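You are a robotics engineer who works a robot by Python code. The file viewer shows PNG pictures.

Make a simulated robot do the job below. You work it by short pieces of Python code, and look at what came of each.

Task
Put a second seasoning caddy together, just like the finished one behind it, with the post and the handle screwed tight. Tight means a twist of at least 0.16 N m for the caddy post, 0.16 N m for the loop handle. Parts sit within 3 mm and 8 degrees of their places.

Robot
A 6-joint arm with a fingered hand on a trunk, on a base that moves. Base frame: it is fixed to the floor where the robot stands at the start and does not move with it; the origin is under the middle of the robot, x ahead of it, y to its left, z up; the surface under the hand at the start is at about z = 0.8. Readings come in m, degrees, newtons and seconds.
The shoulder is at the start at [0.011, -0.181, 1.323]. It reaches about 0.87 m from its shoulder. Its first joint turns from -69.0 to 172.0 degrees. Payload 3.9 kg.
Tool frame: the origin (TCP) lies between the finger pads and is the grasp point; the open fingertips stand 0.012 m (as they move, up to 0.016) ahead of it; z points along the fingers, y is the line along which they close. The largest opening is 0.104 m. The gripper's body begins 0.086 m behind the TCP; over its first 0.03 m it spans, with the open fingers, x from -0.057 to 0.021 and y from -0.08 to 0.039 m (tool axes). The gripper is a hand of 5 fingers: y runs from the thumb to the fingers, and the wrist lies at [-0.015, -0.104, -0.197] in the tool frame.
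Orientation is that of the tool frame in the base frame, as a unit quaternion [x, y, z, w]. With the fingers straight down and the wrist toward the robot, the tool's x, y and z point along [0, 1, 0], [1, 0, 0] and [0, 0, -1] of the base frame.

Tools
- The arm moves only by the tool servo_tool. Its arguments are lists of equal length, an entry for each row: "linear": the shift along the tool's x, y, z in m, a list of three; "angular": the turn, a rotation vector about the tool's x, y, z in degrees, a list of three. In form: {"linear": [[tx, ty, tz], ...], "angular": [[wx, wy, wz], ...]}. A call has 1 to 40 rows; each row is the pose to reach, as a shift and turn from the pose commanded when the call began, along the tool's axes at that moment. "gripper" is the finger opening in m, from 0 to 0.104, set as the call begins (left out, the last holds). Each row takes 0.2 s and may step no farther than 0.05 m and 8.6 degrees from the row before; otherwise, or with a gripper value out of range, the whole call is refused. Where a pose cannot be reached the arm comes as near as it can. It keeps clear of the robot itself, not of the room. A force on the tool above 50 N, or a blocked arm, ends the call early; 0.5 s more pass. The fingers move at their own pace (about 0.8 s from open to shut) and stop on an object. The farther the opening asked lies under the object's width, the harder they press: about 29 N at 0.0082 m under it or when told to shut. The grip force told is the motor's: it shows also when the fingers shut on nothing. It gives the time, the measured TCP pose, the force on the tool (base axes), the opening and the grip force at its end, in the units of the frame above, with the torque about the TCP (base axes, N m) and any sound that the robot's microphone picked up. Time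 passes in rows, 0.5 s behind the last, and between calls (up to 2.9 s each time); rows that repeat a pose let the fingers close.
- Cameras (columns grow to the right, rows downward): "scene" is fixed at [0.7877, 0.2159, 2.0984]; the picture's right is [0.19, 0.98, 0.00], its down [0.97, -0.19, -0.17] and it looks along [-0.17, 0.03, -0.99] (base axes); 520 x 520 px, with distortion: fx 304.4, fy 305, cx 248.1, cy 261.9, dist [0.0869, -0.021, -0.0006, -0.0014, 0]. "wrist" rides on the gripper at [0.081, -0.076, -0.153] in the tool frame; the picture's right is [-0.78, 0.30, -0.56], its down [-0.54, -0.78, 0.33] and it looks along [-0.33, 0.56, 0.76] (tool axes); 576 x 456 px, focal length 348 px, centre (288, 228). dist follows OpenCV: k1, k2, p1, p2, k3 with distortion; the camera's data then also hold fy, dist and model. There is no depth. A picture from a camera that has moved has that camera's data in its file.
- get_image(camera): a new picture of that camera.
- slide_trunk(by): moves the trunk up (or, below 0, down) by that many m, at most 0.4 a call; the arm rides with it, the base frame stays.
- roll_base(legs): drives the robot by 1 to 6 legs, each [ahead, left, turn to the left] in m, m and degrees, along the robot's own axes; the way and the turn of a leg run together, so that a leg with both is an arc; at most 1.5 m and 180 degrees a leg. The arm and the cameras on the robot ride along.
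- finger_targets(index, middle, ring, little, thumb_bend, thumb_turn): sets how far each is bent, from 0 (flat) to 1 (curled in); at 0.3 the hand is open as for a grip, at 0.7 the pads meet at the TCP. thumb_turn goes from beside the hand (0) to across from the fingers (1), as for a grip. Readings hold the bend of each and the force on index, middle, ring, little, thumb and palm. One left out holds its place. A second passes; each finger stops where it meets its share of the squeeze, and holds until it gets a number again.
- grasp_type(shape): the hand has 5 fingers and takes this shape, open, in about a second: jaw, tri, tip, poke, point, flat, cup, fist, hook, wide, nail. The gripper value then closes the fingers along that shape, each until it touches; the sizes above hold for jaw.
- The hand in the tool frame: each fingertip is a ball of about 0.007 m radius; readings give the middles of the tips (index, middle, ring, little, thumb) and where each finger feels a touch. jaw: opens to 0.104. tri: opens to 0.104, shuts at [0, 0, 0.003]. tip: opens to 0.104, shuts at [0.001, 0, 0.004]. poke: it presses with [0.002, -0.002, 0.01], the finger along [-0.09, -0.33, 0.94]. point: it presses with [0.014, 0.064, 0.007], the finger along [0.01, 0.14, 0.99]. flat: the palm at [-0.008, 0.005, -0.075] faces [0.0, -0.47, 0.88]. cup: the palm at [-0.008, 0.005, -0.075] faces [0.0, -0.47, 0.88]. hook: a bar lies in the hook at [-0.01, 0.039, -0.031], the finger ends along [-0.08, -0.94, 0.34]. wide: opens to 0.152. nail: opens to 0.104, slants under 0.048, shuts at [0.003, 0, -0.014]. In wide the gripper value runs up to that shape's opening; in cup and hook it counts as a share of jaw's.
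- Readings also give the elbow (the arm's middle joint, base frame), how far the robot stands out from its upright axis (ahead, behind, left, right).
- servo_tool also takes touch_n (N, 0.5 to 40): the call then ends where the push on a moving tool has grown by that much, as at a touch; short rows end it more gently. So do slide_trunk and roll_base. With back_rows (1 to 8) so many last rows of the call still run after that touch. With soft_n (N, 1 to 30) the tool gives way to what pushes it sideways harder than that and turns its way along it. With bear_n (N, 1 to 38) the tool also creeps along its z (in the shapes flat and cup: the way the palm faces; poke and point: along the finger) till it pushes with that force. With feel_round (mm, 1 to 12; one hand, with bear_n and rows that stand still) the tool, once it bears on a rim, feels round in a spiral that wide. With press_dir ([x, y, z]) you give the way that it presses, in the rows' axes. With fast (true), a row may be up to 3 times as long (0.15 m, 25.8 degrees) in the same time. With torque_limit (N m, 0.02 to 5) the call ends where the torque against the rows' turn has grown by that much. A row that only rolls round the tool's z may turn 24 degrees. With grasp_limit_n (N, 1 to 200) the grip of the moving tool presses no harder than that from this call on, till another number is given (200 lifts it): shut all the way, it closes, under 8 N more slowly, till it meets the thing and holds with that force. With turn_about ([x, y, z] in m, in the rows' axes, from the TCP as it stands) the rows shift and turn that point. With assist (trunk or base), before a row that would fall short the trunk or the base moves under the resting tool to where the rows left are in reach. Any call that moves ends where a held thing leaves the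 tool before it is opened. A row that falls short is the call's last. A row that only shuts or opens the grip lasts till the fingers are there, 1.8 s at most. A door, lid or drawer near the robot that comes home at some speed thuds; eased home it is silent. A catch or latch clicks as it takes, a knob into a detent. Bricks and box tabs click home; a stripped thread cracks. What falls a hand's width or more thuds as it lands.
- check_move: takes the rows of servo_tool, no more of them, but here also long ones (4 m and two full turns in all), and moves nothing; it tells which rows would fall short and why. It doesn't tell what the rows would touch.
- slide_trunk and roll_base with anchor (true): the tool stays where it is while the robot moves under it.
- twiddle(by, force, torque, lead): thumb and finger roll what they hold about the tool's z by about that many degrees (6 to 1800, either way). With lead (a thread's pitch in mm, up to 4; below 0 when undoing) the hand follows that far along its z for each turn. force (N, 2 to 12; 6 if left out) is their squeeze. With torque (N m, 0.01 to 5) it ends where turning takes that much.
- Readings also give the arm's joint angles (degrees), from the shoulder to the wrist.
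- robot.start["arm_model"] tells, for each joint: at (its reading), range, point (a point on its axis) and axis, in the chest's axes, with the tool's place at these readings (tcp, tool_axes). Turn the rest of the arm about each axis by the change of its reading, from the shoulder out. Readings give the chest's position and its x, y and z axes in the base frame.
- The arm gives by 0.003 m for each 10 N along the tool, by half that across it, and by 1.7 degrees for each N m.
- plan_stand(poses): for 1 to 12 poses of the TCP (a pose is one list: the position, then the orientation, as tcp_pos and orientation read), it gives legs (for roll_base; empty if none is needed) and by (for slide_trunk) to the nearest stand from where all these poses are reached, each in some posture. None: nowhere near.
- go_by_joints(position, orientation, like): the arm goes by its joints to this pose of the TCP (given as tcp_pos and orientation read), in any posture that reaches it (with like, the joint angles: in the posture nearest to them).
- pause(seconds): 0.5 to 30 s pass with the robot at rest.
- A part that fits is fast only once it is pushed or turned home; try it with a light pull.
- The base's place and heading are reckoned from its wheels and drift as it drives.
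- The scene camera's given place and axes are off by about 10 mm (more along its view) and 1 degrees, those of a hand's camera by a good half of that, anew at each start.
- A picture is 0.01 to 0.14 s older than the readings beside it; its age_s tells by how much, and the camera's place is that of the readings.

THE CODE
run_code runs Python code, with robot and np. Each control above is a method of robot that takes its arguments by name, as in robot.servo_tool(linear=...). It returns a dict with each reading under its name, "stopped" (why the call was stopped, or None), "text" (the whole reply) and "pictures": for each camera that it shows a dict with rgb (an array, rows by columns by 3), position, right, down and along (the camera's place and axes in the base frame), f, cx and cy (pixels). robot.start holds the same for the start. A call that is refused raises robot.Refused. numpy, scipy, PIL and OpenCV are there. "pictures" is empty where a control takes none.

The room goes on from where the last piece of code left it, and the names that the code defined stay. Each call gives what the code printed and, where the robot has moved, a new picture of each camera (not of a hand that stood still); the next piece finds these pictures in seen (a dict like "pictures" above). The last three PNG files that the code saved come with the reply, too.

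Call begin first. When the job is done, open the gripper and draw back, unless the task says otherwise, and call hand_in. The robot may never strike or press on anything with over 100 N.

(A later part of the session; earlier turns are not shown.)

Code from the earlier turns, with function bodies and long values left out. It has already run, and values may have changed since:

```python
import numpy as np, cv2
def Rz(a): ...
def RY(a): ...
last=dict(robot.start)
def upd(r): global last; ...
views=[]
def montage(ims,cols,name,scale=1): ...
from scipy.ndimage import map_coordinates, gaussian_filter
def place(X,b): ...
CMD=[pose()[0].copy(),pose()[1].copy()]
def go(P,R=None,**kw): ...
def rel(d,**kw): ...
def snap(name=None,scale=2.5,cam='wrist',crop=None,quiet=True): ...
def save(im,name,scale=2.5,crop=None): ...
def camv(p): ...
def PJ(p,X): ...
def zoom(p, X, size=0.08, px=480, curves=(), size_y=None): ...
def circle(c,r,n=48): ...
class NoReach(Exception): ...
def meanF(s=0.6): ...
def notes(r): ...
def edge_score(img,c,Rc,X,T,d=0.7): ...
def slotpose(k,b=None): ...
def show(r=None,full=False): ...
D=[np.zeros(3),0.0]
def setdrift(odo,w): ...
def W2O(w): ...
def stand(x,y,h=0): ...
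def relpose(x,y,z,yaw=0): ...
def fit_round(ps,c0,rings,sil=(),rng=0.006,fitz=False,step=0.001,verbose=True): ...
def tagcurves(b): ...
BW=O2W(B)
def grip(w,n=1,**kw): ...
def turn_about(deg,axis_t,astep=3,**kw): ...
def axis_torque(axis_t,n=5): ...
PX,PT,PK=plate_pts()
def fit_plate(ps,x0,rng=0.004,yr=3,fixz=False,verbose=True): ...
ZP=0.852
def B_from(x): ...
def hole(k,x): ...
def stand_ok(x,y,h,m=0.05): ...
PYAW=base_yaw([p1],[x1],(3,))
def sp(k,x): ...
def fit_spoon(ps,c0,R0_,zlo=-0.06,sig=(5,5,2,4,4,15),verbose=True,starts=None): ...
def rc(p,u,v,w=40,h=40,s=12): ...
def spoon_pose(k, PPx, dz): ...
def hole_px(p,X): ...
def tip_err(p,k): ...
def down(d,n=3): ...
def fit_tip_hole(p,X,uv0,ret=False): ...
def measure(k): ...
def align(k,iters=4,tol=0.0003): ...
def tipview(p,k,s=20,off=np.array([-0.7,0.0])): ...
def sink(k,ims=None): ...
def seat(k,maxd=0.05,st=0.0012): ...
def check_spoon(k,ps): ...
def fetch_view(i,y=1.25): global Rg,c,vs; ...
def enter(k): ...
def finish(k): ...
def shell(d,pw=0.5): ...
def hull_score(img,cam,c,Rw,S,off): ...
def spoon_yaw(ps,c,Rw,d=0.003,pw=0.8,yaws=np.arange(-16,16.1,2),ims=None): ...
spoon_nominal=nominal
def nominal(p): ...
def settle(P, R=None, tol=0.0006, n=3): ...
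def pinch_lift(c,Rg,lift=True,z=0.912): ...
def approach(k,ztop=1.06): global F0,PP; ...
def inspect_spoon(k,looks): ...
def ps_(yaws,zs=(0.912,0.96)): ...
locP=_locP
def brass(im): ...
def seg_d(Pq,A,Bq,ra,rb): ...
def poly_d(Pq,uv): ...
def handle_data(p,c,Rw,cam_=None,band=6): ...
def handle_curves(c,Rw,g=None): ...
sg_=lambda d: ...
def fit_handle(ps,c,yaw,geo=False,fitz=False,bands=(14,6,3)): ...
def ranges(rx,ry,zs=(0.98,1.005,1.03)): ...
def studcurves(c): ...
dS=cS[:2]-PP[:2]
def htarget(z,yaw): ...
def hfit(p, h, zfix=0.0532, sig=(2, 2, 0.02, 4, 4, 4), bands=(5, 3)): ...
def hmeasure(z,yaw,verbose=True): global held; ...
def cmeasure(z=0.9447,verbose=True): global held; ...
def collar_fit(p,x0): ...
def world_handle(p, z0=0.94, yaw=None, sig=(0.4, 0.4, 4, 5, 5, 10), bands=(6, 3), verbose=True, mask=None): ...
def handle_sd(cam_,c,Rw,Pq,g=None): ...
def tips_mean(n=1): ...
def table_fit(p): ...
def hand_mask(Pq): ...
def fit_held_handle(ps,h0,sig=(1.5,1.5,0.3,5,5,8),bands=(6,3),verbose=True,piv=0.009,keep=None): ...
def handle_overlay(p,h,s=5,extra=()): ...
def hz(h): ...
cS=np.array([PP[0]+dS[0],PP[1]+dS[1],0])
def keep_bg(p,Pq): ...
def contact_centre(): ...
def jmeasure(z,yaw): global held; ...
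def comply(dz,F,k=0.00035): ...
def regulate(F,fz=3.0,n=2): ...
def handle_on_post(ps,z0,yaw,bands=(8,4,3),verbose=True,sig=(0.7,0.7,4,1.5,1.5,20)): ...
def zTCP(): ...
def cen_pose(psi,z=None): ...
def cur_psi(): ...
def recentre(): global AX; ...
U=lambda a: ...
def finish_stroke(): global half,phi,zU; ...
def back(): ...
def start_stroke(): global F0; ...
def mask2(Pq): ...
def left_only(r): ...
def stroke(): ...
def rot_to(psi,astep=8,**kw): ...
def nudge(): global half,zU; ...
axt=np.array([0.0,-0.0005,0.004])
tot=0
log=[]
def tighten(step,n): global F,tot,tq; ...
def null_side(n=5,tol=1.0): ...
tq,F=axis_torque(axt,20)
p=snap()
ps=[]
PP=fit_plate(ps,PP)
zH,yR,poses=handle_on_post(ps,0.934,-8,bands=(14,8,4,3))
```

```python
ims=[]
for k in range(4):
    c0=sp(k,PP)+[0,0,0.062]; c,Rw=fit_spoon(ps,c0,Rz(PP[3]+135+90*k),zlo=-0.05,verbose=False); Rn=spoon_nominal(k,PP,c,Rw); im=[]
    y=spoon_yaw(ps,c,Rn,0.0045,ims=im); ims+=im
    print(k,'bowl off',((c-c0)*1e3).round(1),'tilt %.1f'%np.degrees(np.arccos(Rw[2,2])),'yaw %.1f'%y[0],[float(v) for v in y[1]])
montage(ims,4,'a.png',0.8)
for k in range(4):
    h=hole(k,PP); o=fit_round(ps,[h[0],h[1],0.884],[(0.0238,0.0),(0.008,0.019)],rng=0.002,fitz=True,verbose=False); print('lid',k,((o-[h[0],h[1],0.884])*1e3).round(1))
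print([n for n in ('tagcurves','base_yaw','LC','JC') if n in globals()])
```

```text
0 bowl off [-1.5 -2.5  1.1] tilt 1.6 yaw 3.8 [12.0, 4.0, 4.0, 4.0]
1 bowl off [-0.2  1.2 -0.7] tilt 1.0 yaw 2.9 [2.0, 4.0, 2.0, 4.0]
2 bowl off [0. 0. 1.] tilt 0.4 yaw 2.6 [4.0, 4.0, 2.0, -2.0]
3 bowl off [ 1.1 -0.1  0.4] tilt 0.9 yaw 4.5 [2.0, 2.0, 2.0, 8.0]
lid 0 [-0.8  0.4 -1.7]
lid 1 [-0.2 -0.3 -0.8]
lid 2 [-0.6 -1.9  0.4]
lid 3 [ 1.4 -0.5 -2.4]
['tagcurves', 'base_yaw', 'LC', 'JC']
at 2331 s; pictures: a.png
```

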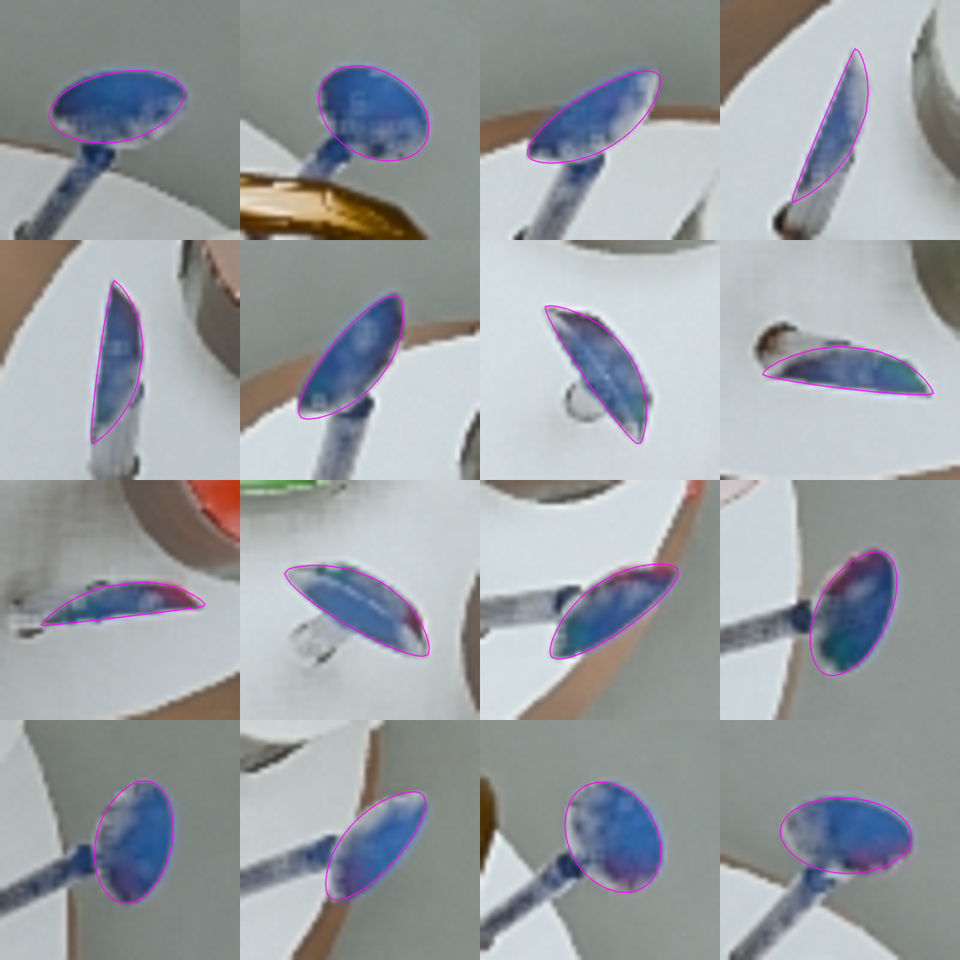

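```python
B=B_from(PP); setdrift(B,BW)
go([CMD[0][0],CMD[0][1],1.06],RY(D[1]),hold=1)
print(stand_ok(0.13,0.17,0)); stand(0.13,0.17,0)
Mw=np.array([0.821,-0.2325,0.852]); Mo=W2O(Mw); mv=[]
for yaw,dx,dy in ((0,-0.06,-0.05),(-40,-0.05,-0.04),(25,-0.09,-0.03)):
    try: go(Mo*[1,1,0]+Rz(D[1]+yaw)@[dx,dy,0]+[0,0,1.06],RY(D[1]+yaw),hold=3); mv.append(snap())
    except NoReach: pass
best=max([(np.mean([edge_score(gaussian_filter(q['rgb'].astype(float),(0.6,0.6,0)),*camv(q),place(PX,x),PT@Rz(x[3]).T).mean() for q in mv]),tuple(x)) for x in [fit_plate(mv[:1],[Mo[0],Mo[1],0.852,y],rng=0.016,yr=3,verbose=False) for y in range(0,90,9)]])
PM=fit_plate(mv,best[1])
montage([zoom(q,[PM[0],PM[1],0.89],0.26,700) for q in mv],2,'a.png')
```

```text
True
base [0.1803, 0.1841, 12.4] asked [ 0.176  0.19  12.089] None []
  [sync] dev 0.0060 0.3
plate [ 0.9427 -0.0535  0.8518 63.2978] score 7.4
at 2343 s; pictures: scene, wrist, a.png
```

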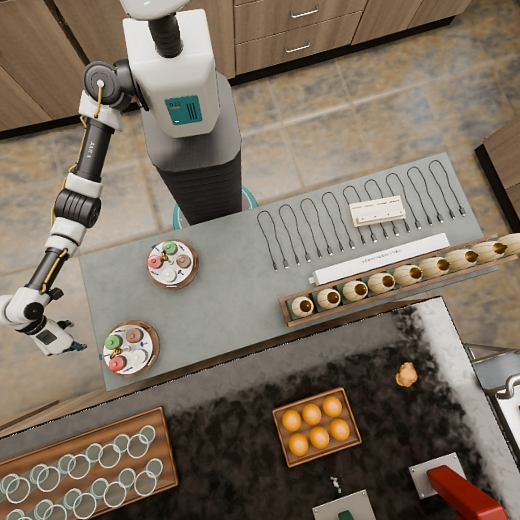

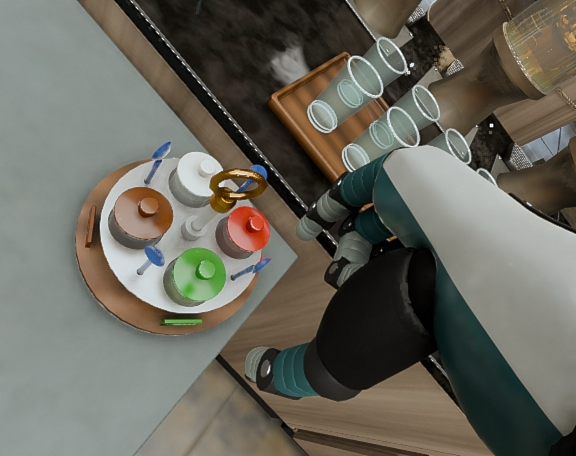

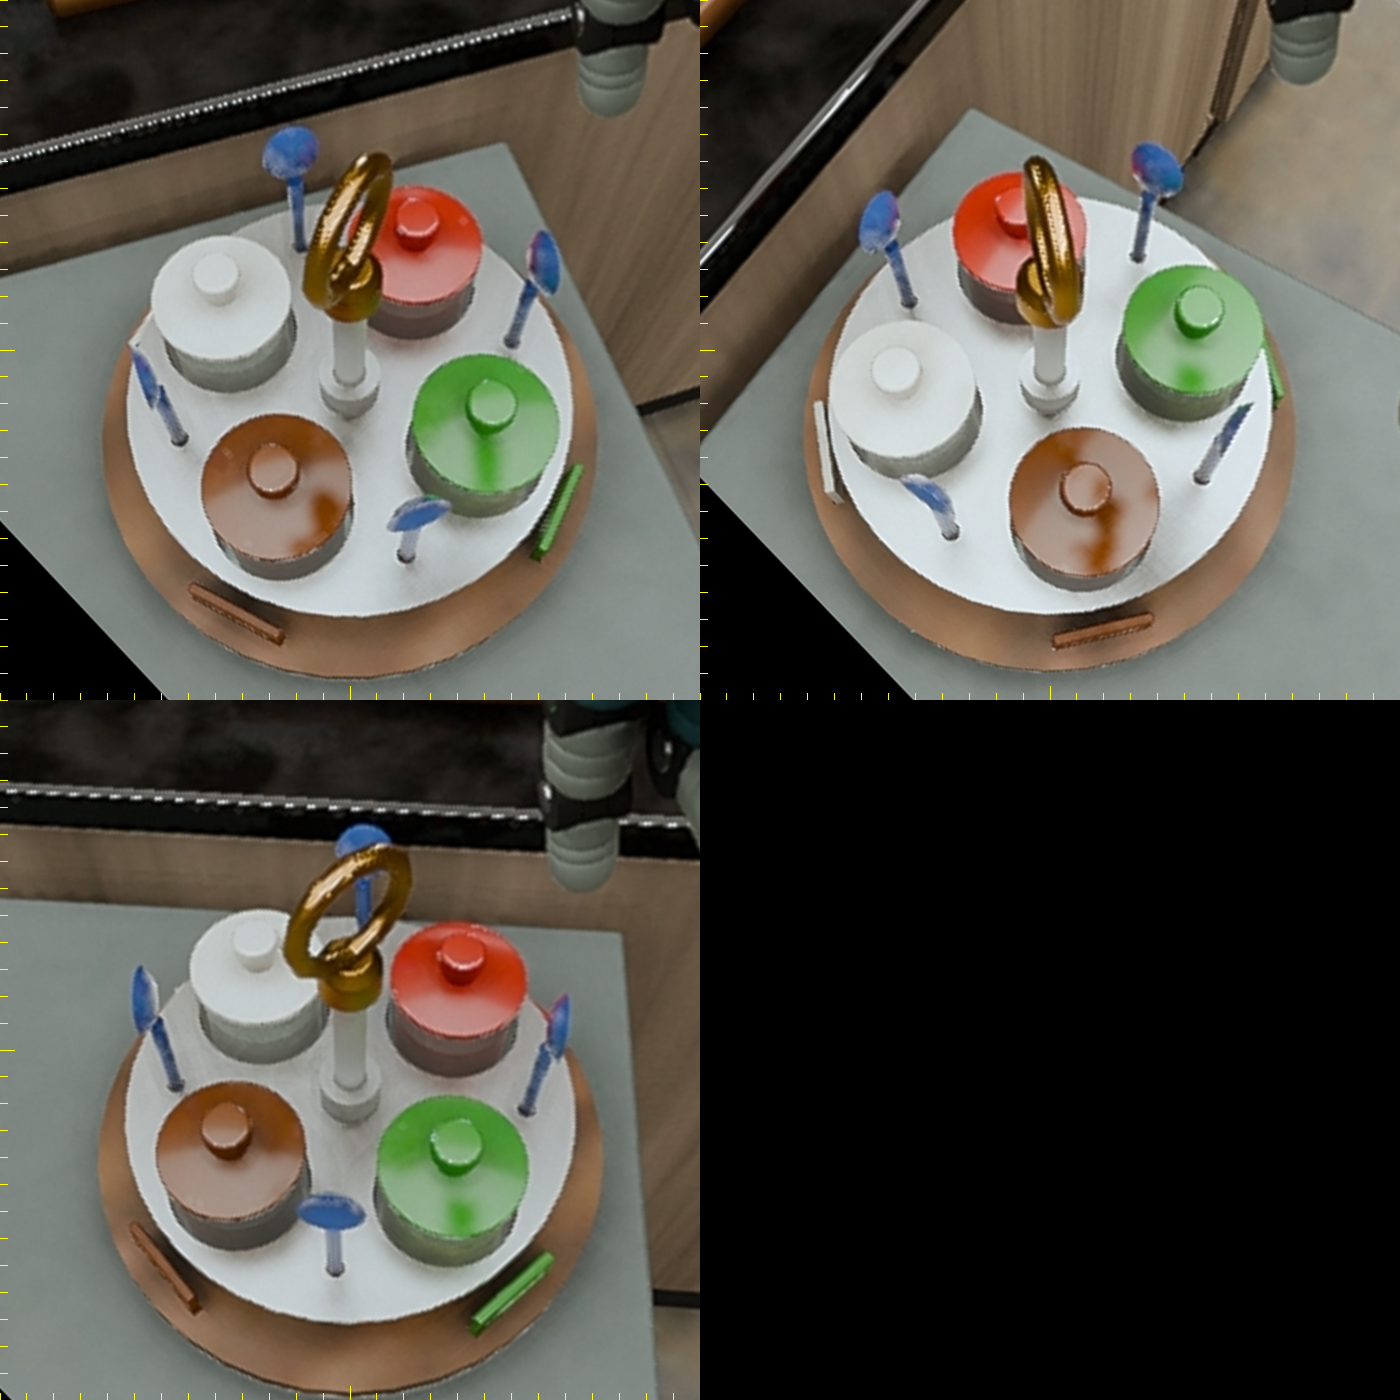

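```python
for k in range(4):
    c0=sp(k,PM)+[0,0,0.062]; c,Rw=fit_spoon(mv,c0,Rz(PM[3]+135+90*k),zlo=-0.05,verbose=False); y=spoon_yaw(mv,c,spoon_nominal(k,PM,c,Rw),0.0045)
    print('model spoon',k,((c-c0)*1e3).round(1),'tilt %.1f'%np.degrees(np.arccos(Rw[2,2])),'yaw %.1f'%y[0])
PPm=PP.copy(); dSm=dS.copy(); PP=PM.copy(); dS=np.zeros(2)
_kb=keep_bg
def keep_bg(p,Pq):
    k=np.ones(len(Pq),bool)
    for j in (1,3): k&=poly_d(Pq,PJ(p,np.vstack([circle(hole(j,PP)*[1,1,0]+[0,0,z],0.0255) for z in (0.853,0.888)])))>0
    return k&(poly_d(Pq,PJ(p,circle(PP[:3],0.088)))<0)
for y0 in (-25,-40): handle_on_post(mv,0.934,y0,bands=(14,8,4,3))
for k in range(4):
    h=hole(k,PM); o=fit_round(mv,[h[0],h[1],0.884],[(0.0238,0.0),(0.008,0.019)],rng=0.002,fitz=True,verbose=False); print('model lid',k,((o-[h[0],h[1],0.884])*1e3).round(1))
keep_bg=_kb; PP=PPm; dS=dSm
Bm=B_from(PP); ims=[]
for k in range(4):
    X=slotpose(k,Bm)[0]+[0,0,0.015]
    vis=sorted([(-(camv(q)[0]-X)[:2]@(X-Bm[:3])[:2],q['i']) for q in ps])[:2]
    ims+=[zoom(views[i],X,0.06,400,curves=tagcurves(Bm)) for _,i in vis]
montage(ims,4,'a.png')
```

```text
model spoon 0 [-0.1  0.4  1. ] tilt 0.7 yaw 2.8
model spoon 1 [-0.2  0.2  0.3] tilt 0.4 yaw 0.3
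model spoon 2 [ 0.5 -0.4 -0.5] tilt 0.9 yaw -2.0
model spoon 3 [0.8 0.3 1.2] tilt 1.7 yaw 3.6
underside z 0.9339 xy [0.1  0.32] tilt [0.2 0.2] ring yaw -27.1 cost 16.6 [527, 250, 730]
underside z 0.9339 xy [0.1  0.32] tilt [0.2 0.2] ring yaw -27.1 cost 16.7 [526, 250, 730]
model lid 0 [-4.6  0.6  0.7]
model lid 1 [-0.8 -0.1  0.6]
model lid 2 [-0.3  0.2 -1.2]
model lid 3 [-2.2 -0.5  0.4]
at 2343 s; pictures: a.png
```

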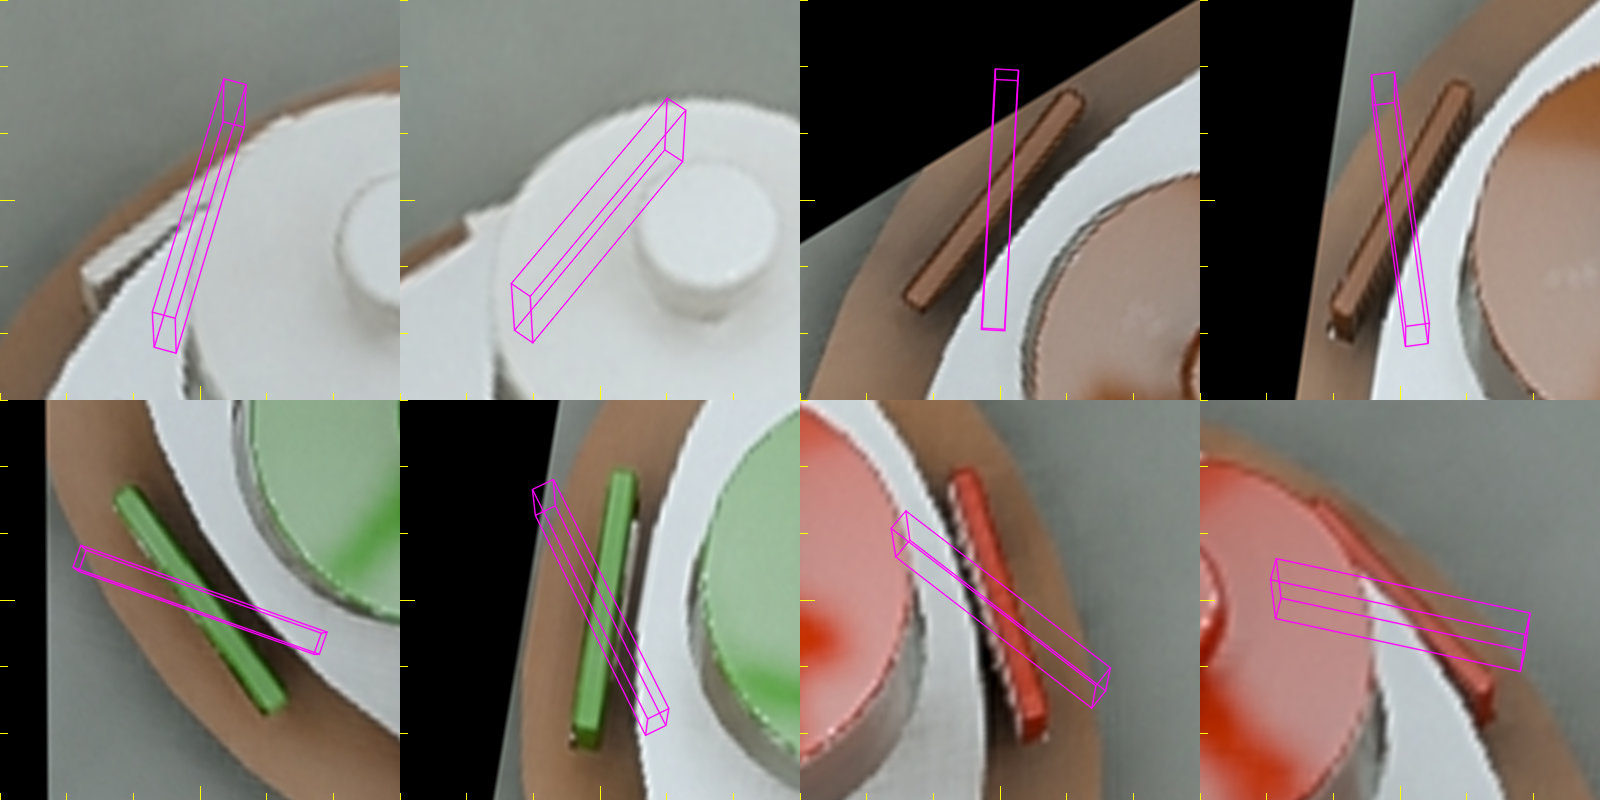

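```python
def tagbox(k,b):
    Rk=Rz(b[3]+90*k); o=np.array(b[:3]); f=lambda z:np.array([[0.096+r*0.0018,s*0.0197,z] for r,s in ((-1,-1),(-1,1),(1,1),(1,-1),(-1,-1))])@Rk.T+o
    t,l=f(0.0168),f(0.0); return [t]+[np.array([t[i],l[i]]) for i in range(4)]
fv=[]
for x,y,yaw in ((0.70,-0.12,-40),(0.66,-0.16,10),(0.62,-0.20,30)):
    try: go(W2O([x,y,1.06]),RY(D[1]+yaw),hold=3); fv.append(snap())
    except NoReach: pass
b=W2O(BW); PF_=fit_plate(fv,[b[0],b[1],ZP,b[3]+PYAW],rng=0.015,yr=3); Bf=B_from(PF_); ims=[]
for k in range(4):
    cand=[(q,Bf) for q in fv]+[(q,Bm) for q in ps]; sc=[]
    for q,bb in cand:
        X=np.array(bb[:3])+Rz(bb[3]+90*k)@[0.096,0,0.01]; u,v=PJ(q,X)[0]; ok=(20<u<250)&(20<v<436)|((20<v<140)&(20<u<550))
        sc.append(((camv(q)[0]-X)[:2]@(X-bb[:3])[:2]) if ok else -9)
    for j in np.argsort(sc)[::-1][:2]:
        q,bb=cand[j]; ims.append(zoom(q,np.array(bb[:3])+Rz(bb[3]+90*k)@[0.096,0,0.01],0.06,400,curves=tagbox(k,bb)))
montage(ims,4,'a.png')
```

```text
plate [0.6009 0.0787 0.8524 2.5517] score 2.8
at 2350 s; pictures: scene, wrist, a.png
```

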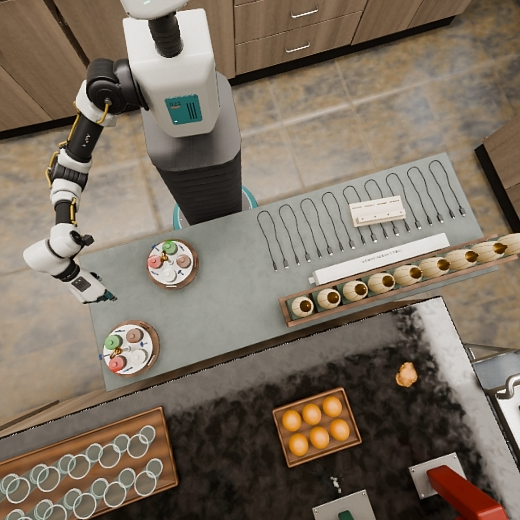

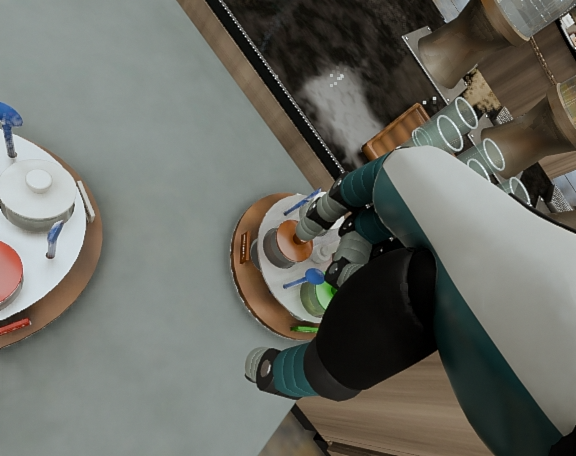

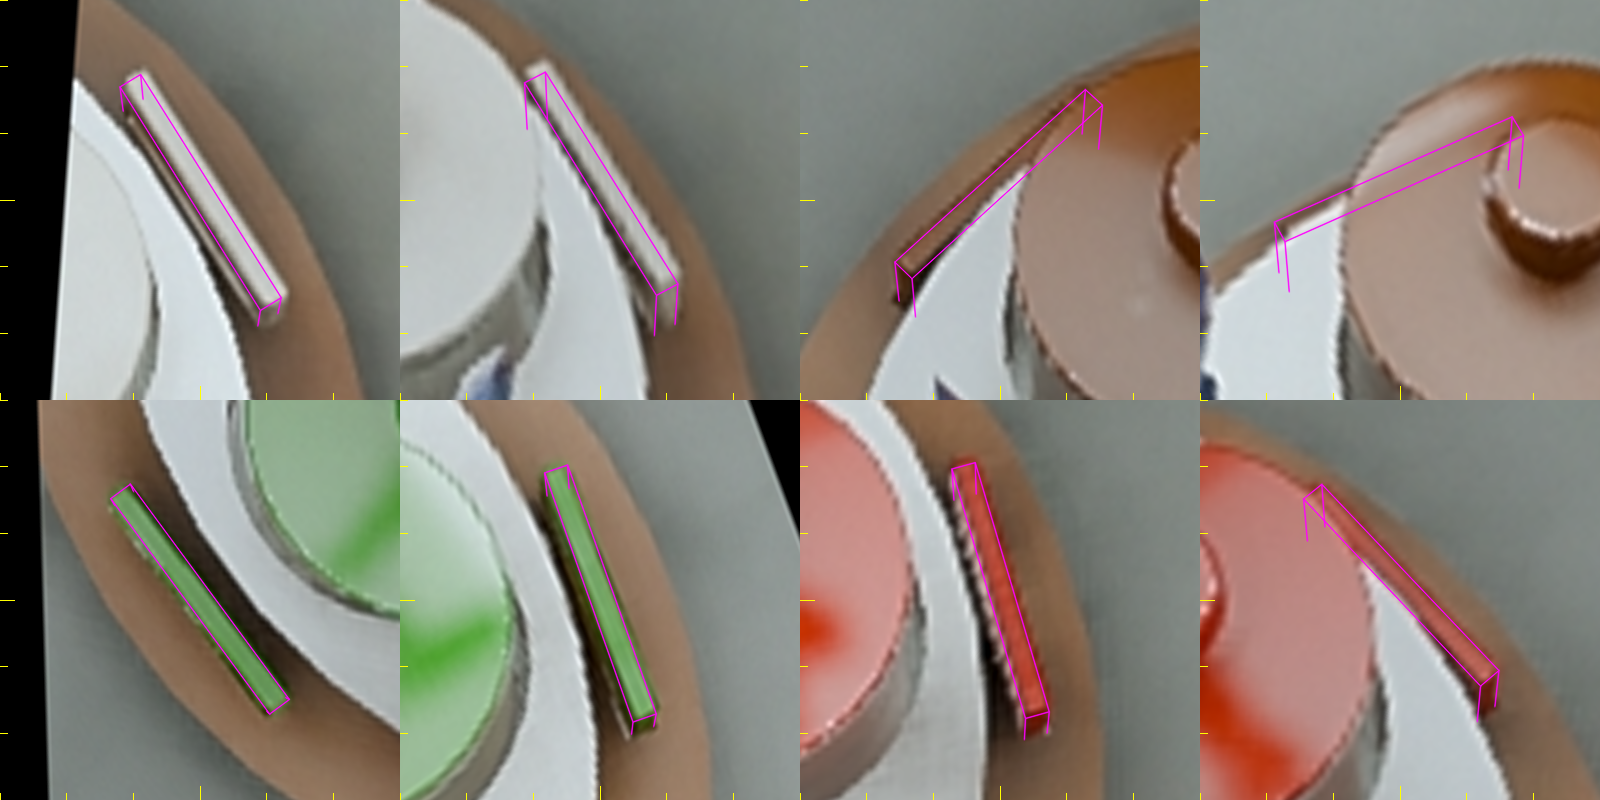

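```python
upd(robot.grasp_type(shape='jaw')); grip(0.104,n=3)
go(*relpose(0.50,-0.36,1.10,10),hold=1)
stand(-0.15,0.17,0); upd(robot.pause(seconds=2)); show()
p=snap('a.png',scale=2); s=snap(cam='scene'); save(s['rgb'],'b.png',4,crop=(70,220,230,400))
```

```text
base [-0.0966, 0.1322, 12.2] asked [-0.098  0.131 12.089] None []
t 2357.8 P [ 0.4737 -0.1156  1.0998] rpy [ 0.1 -0.2 22. ] F [0.8, -0.2, -0.4] M [0.02, 0.0, -0.02] w 0.0955 g 0.1 q [23, 38, 0, 111, 42, -92, 5]
at 2359 s; pictures: scene, wrist, a.png, b.png
```

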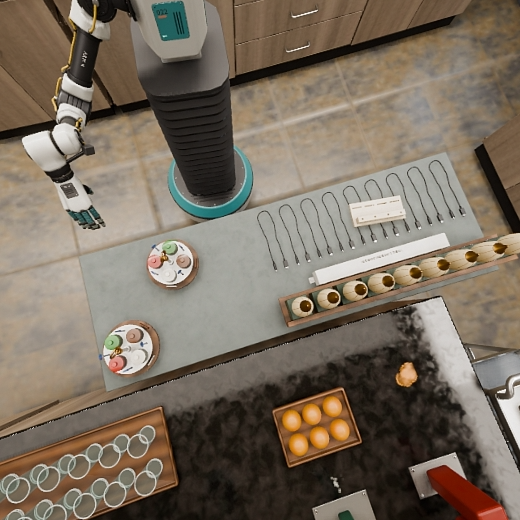

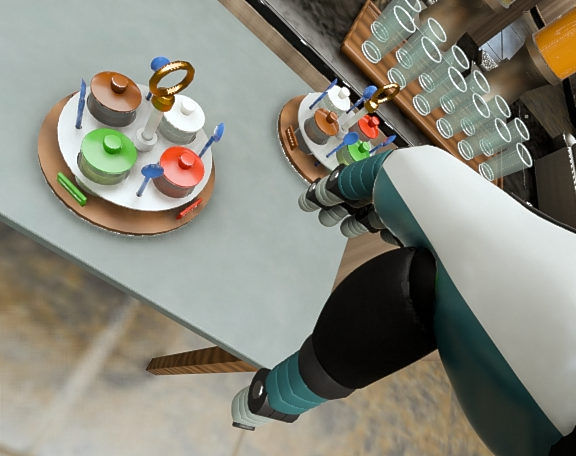

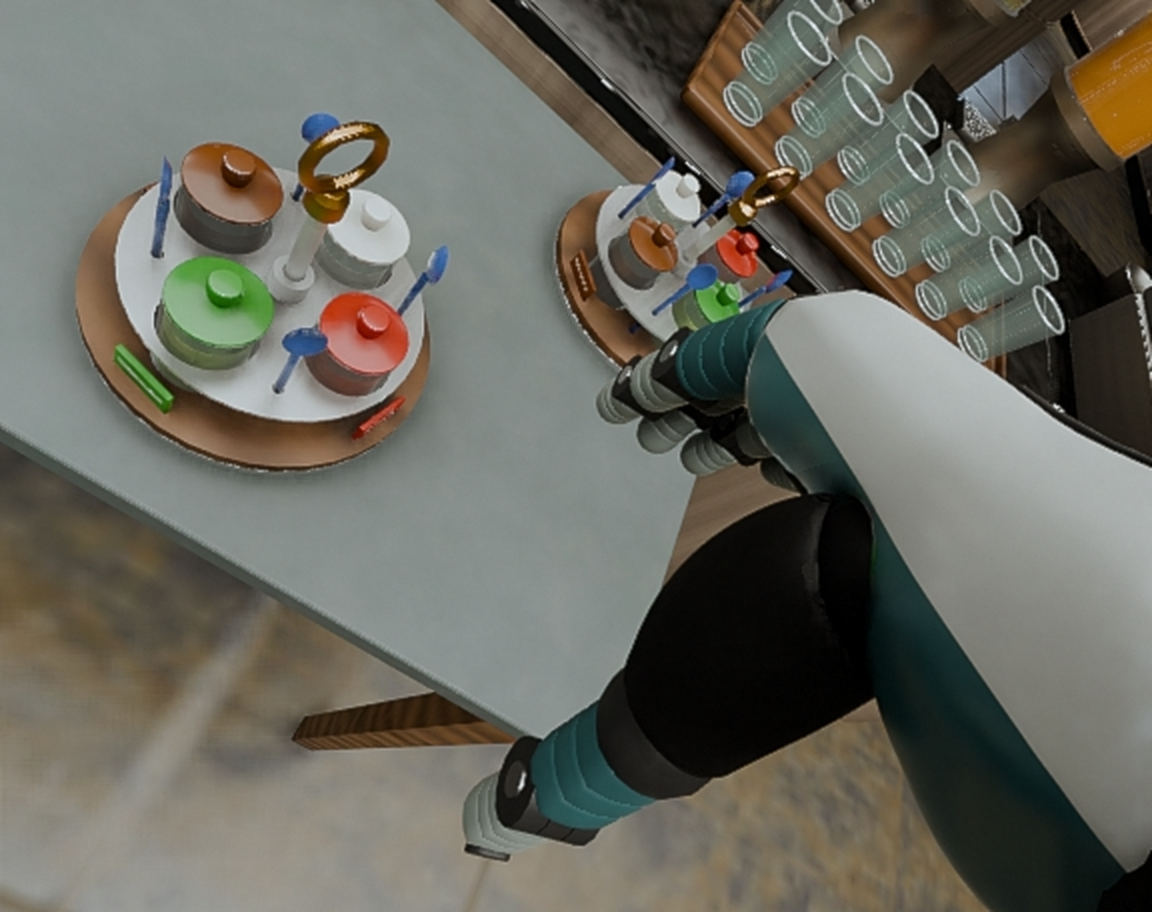

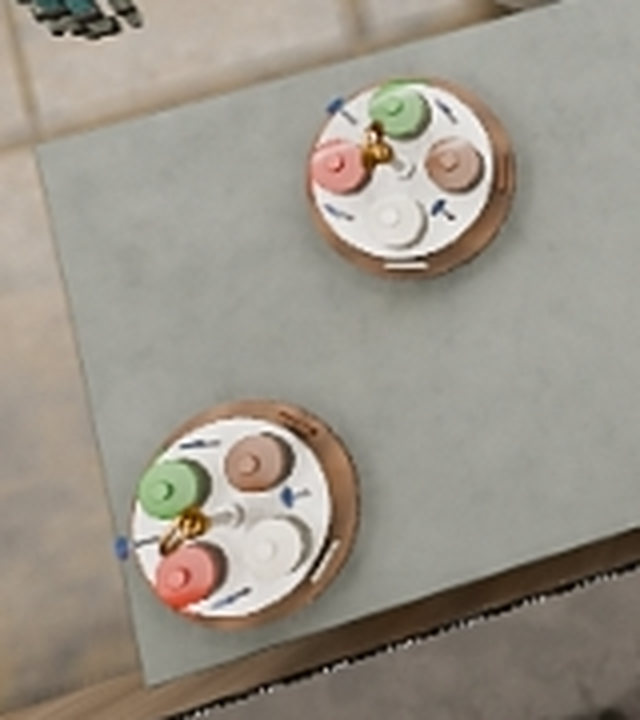

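Request:
hand_in()

```text
Handed in.
```

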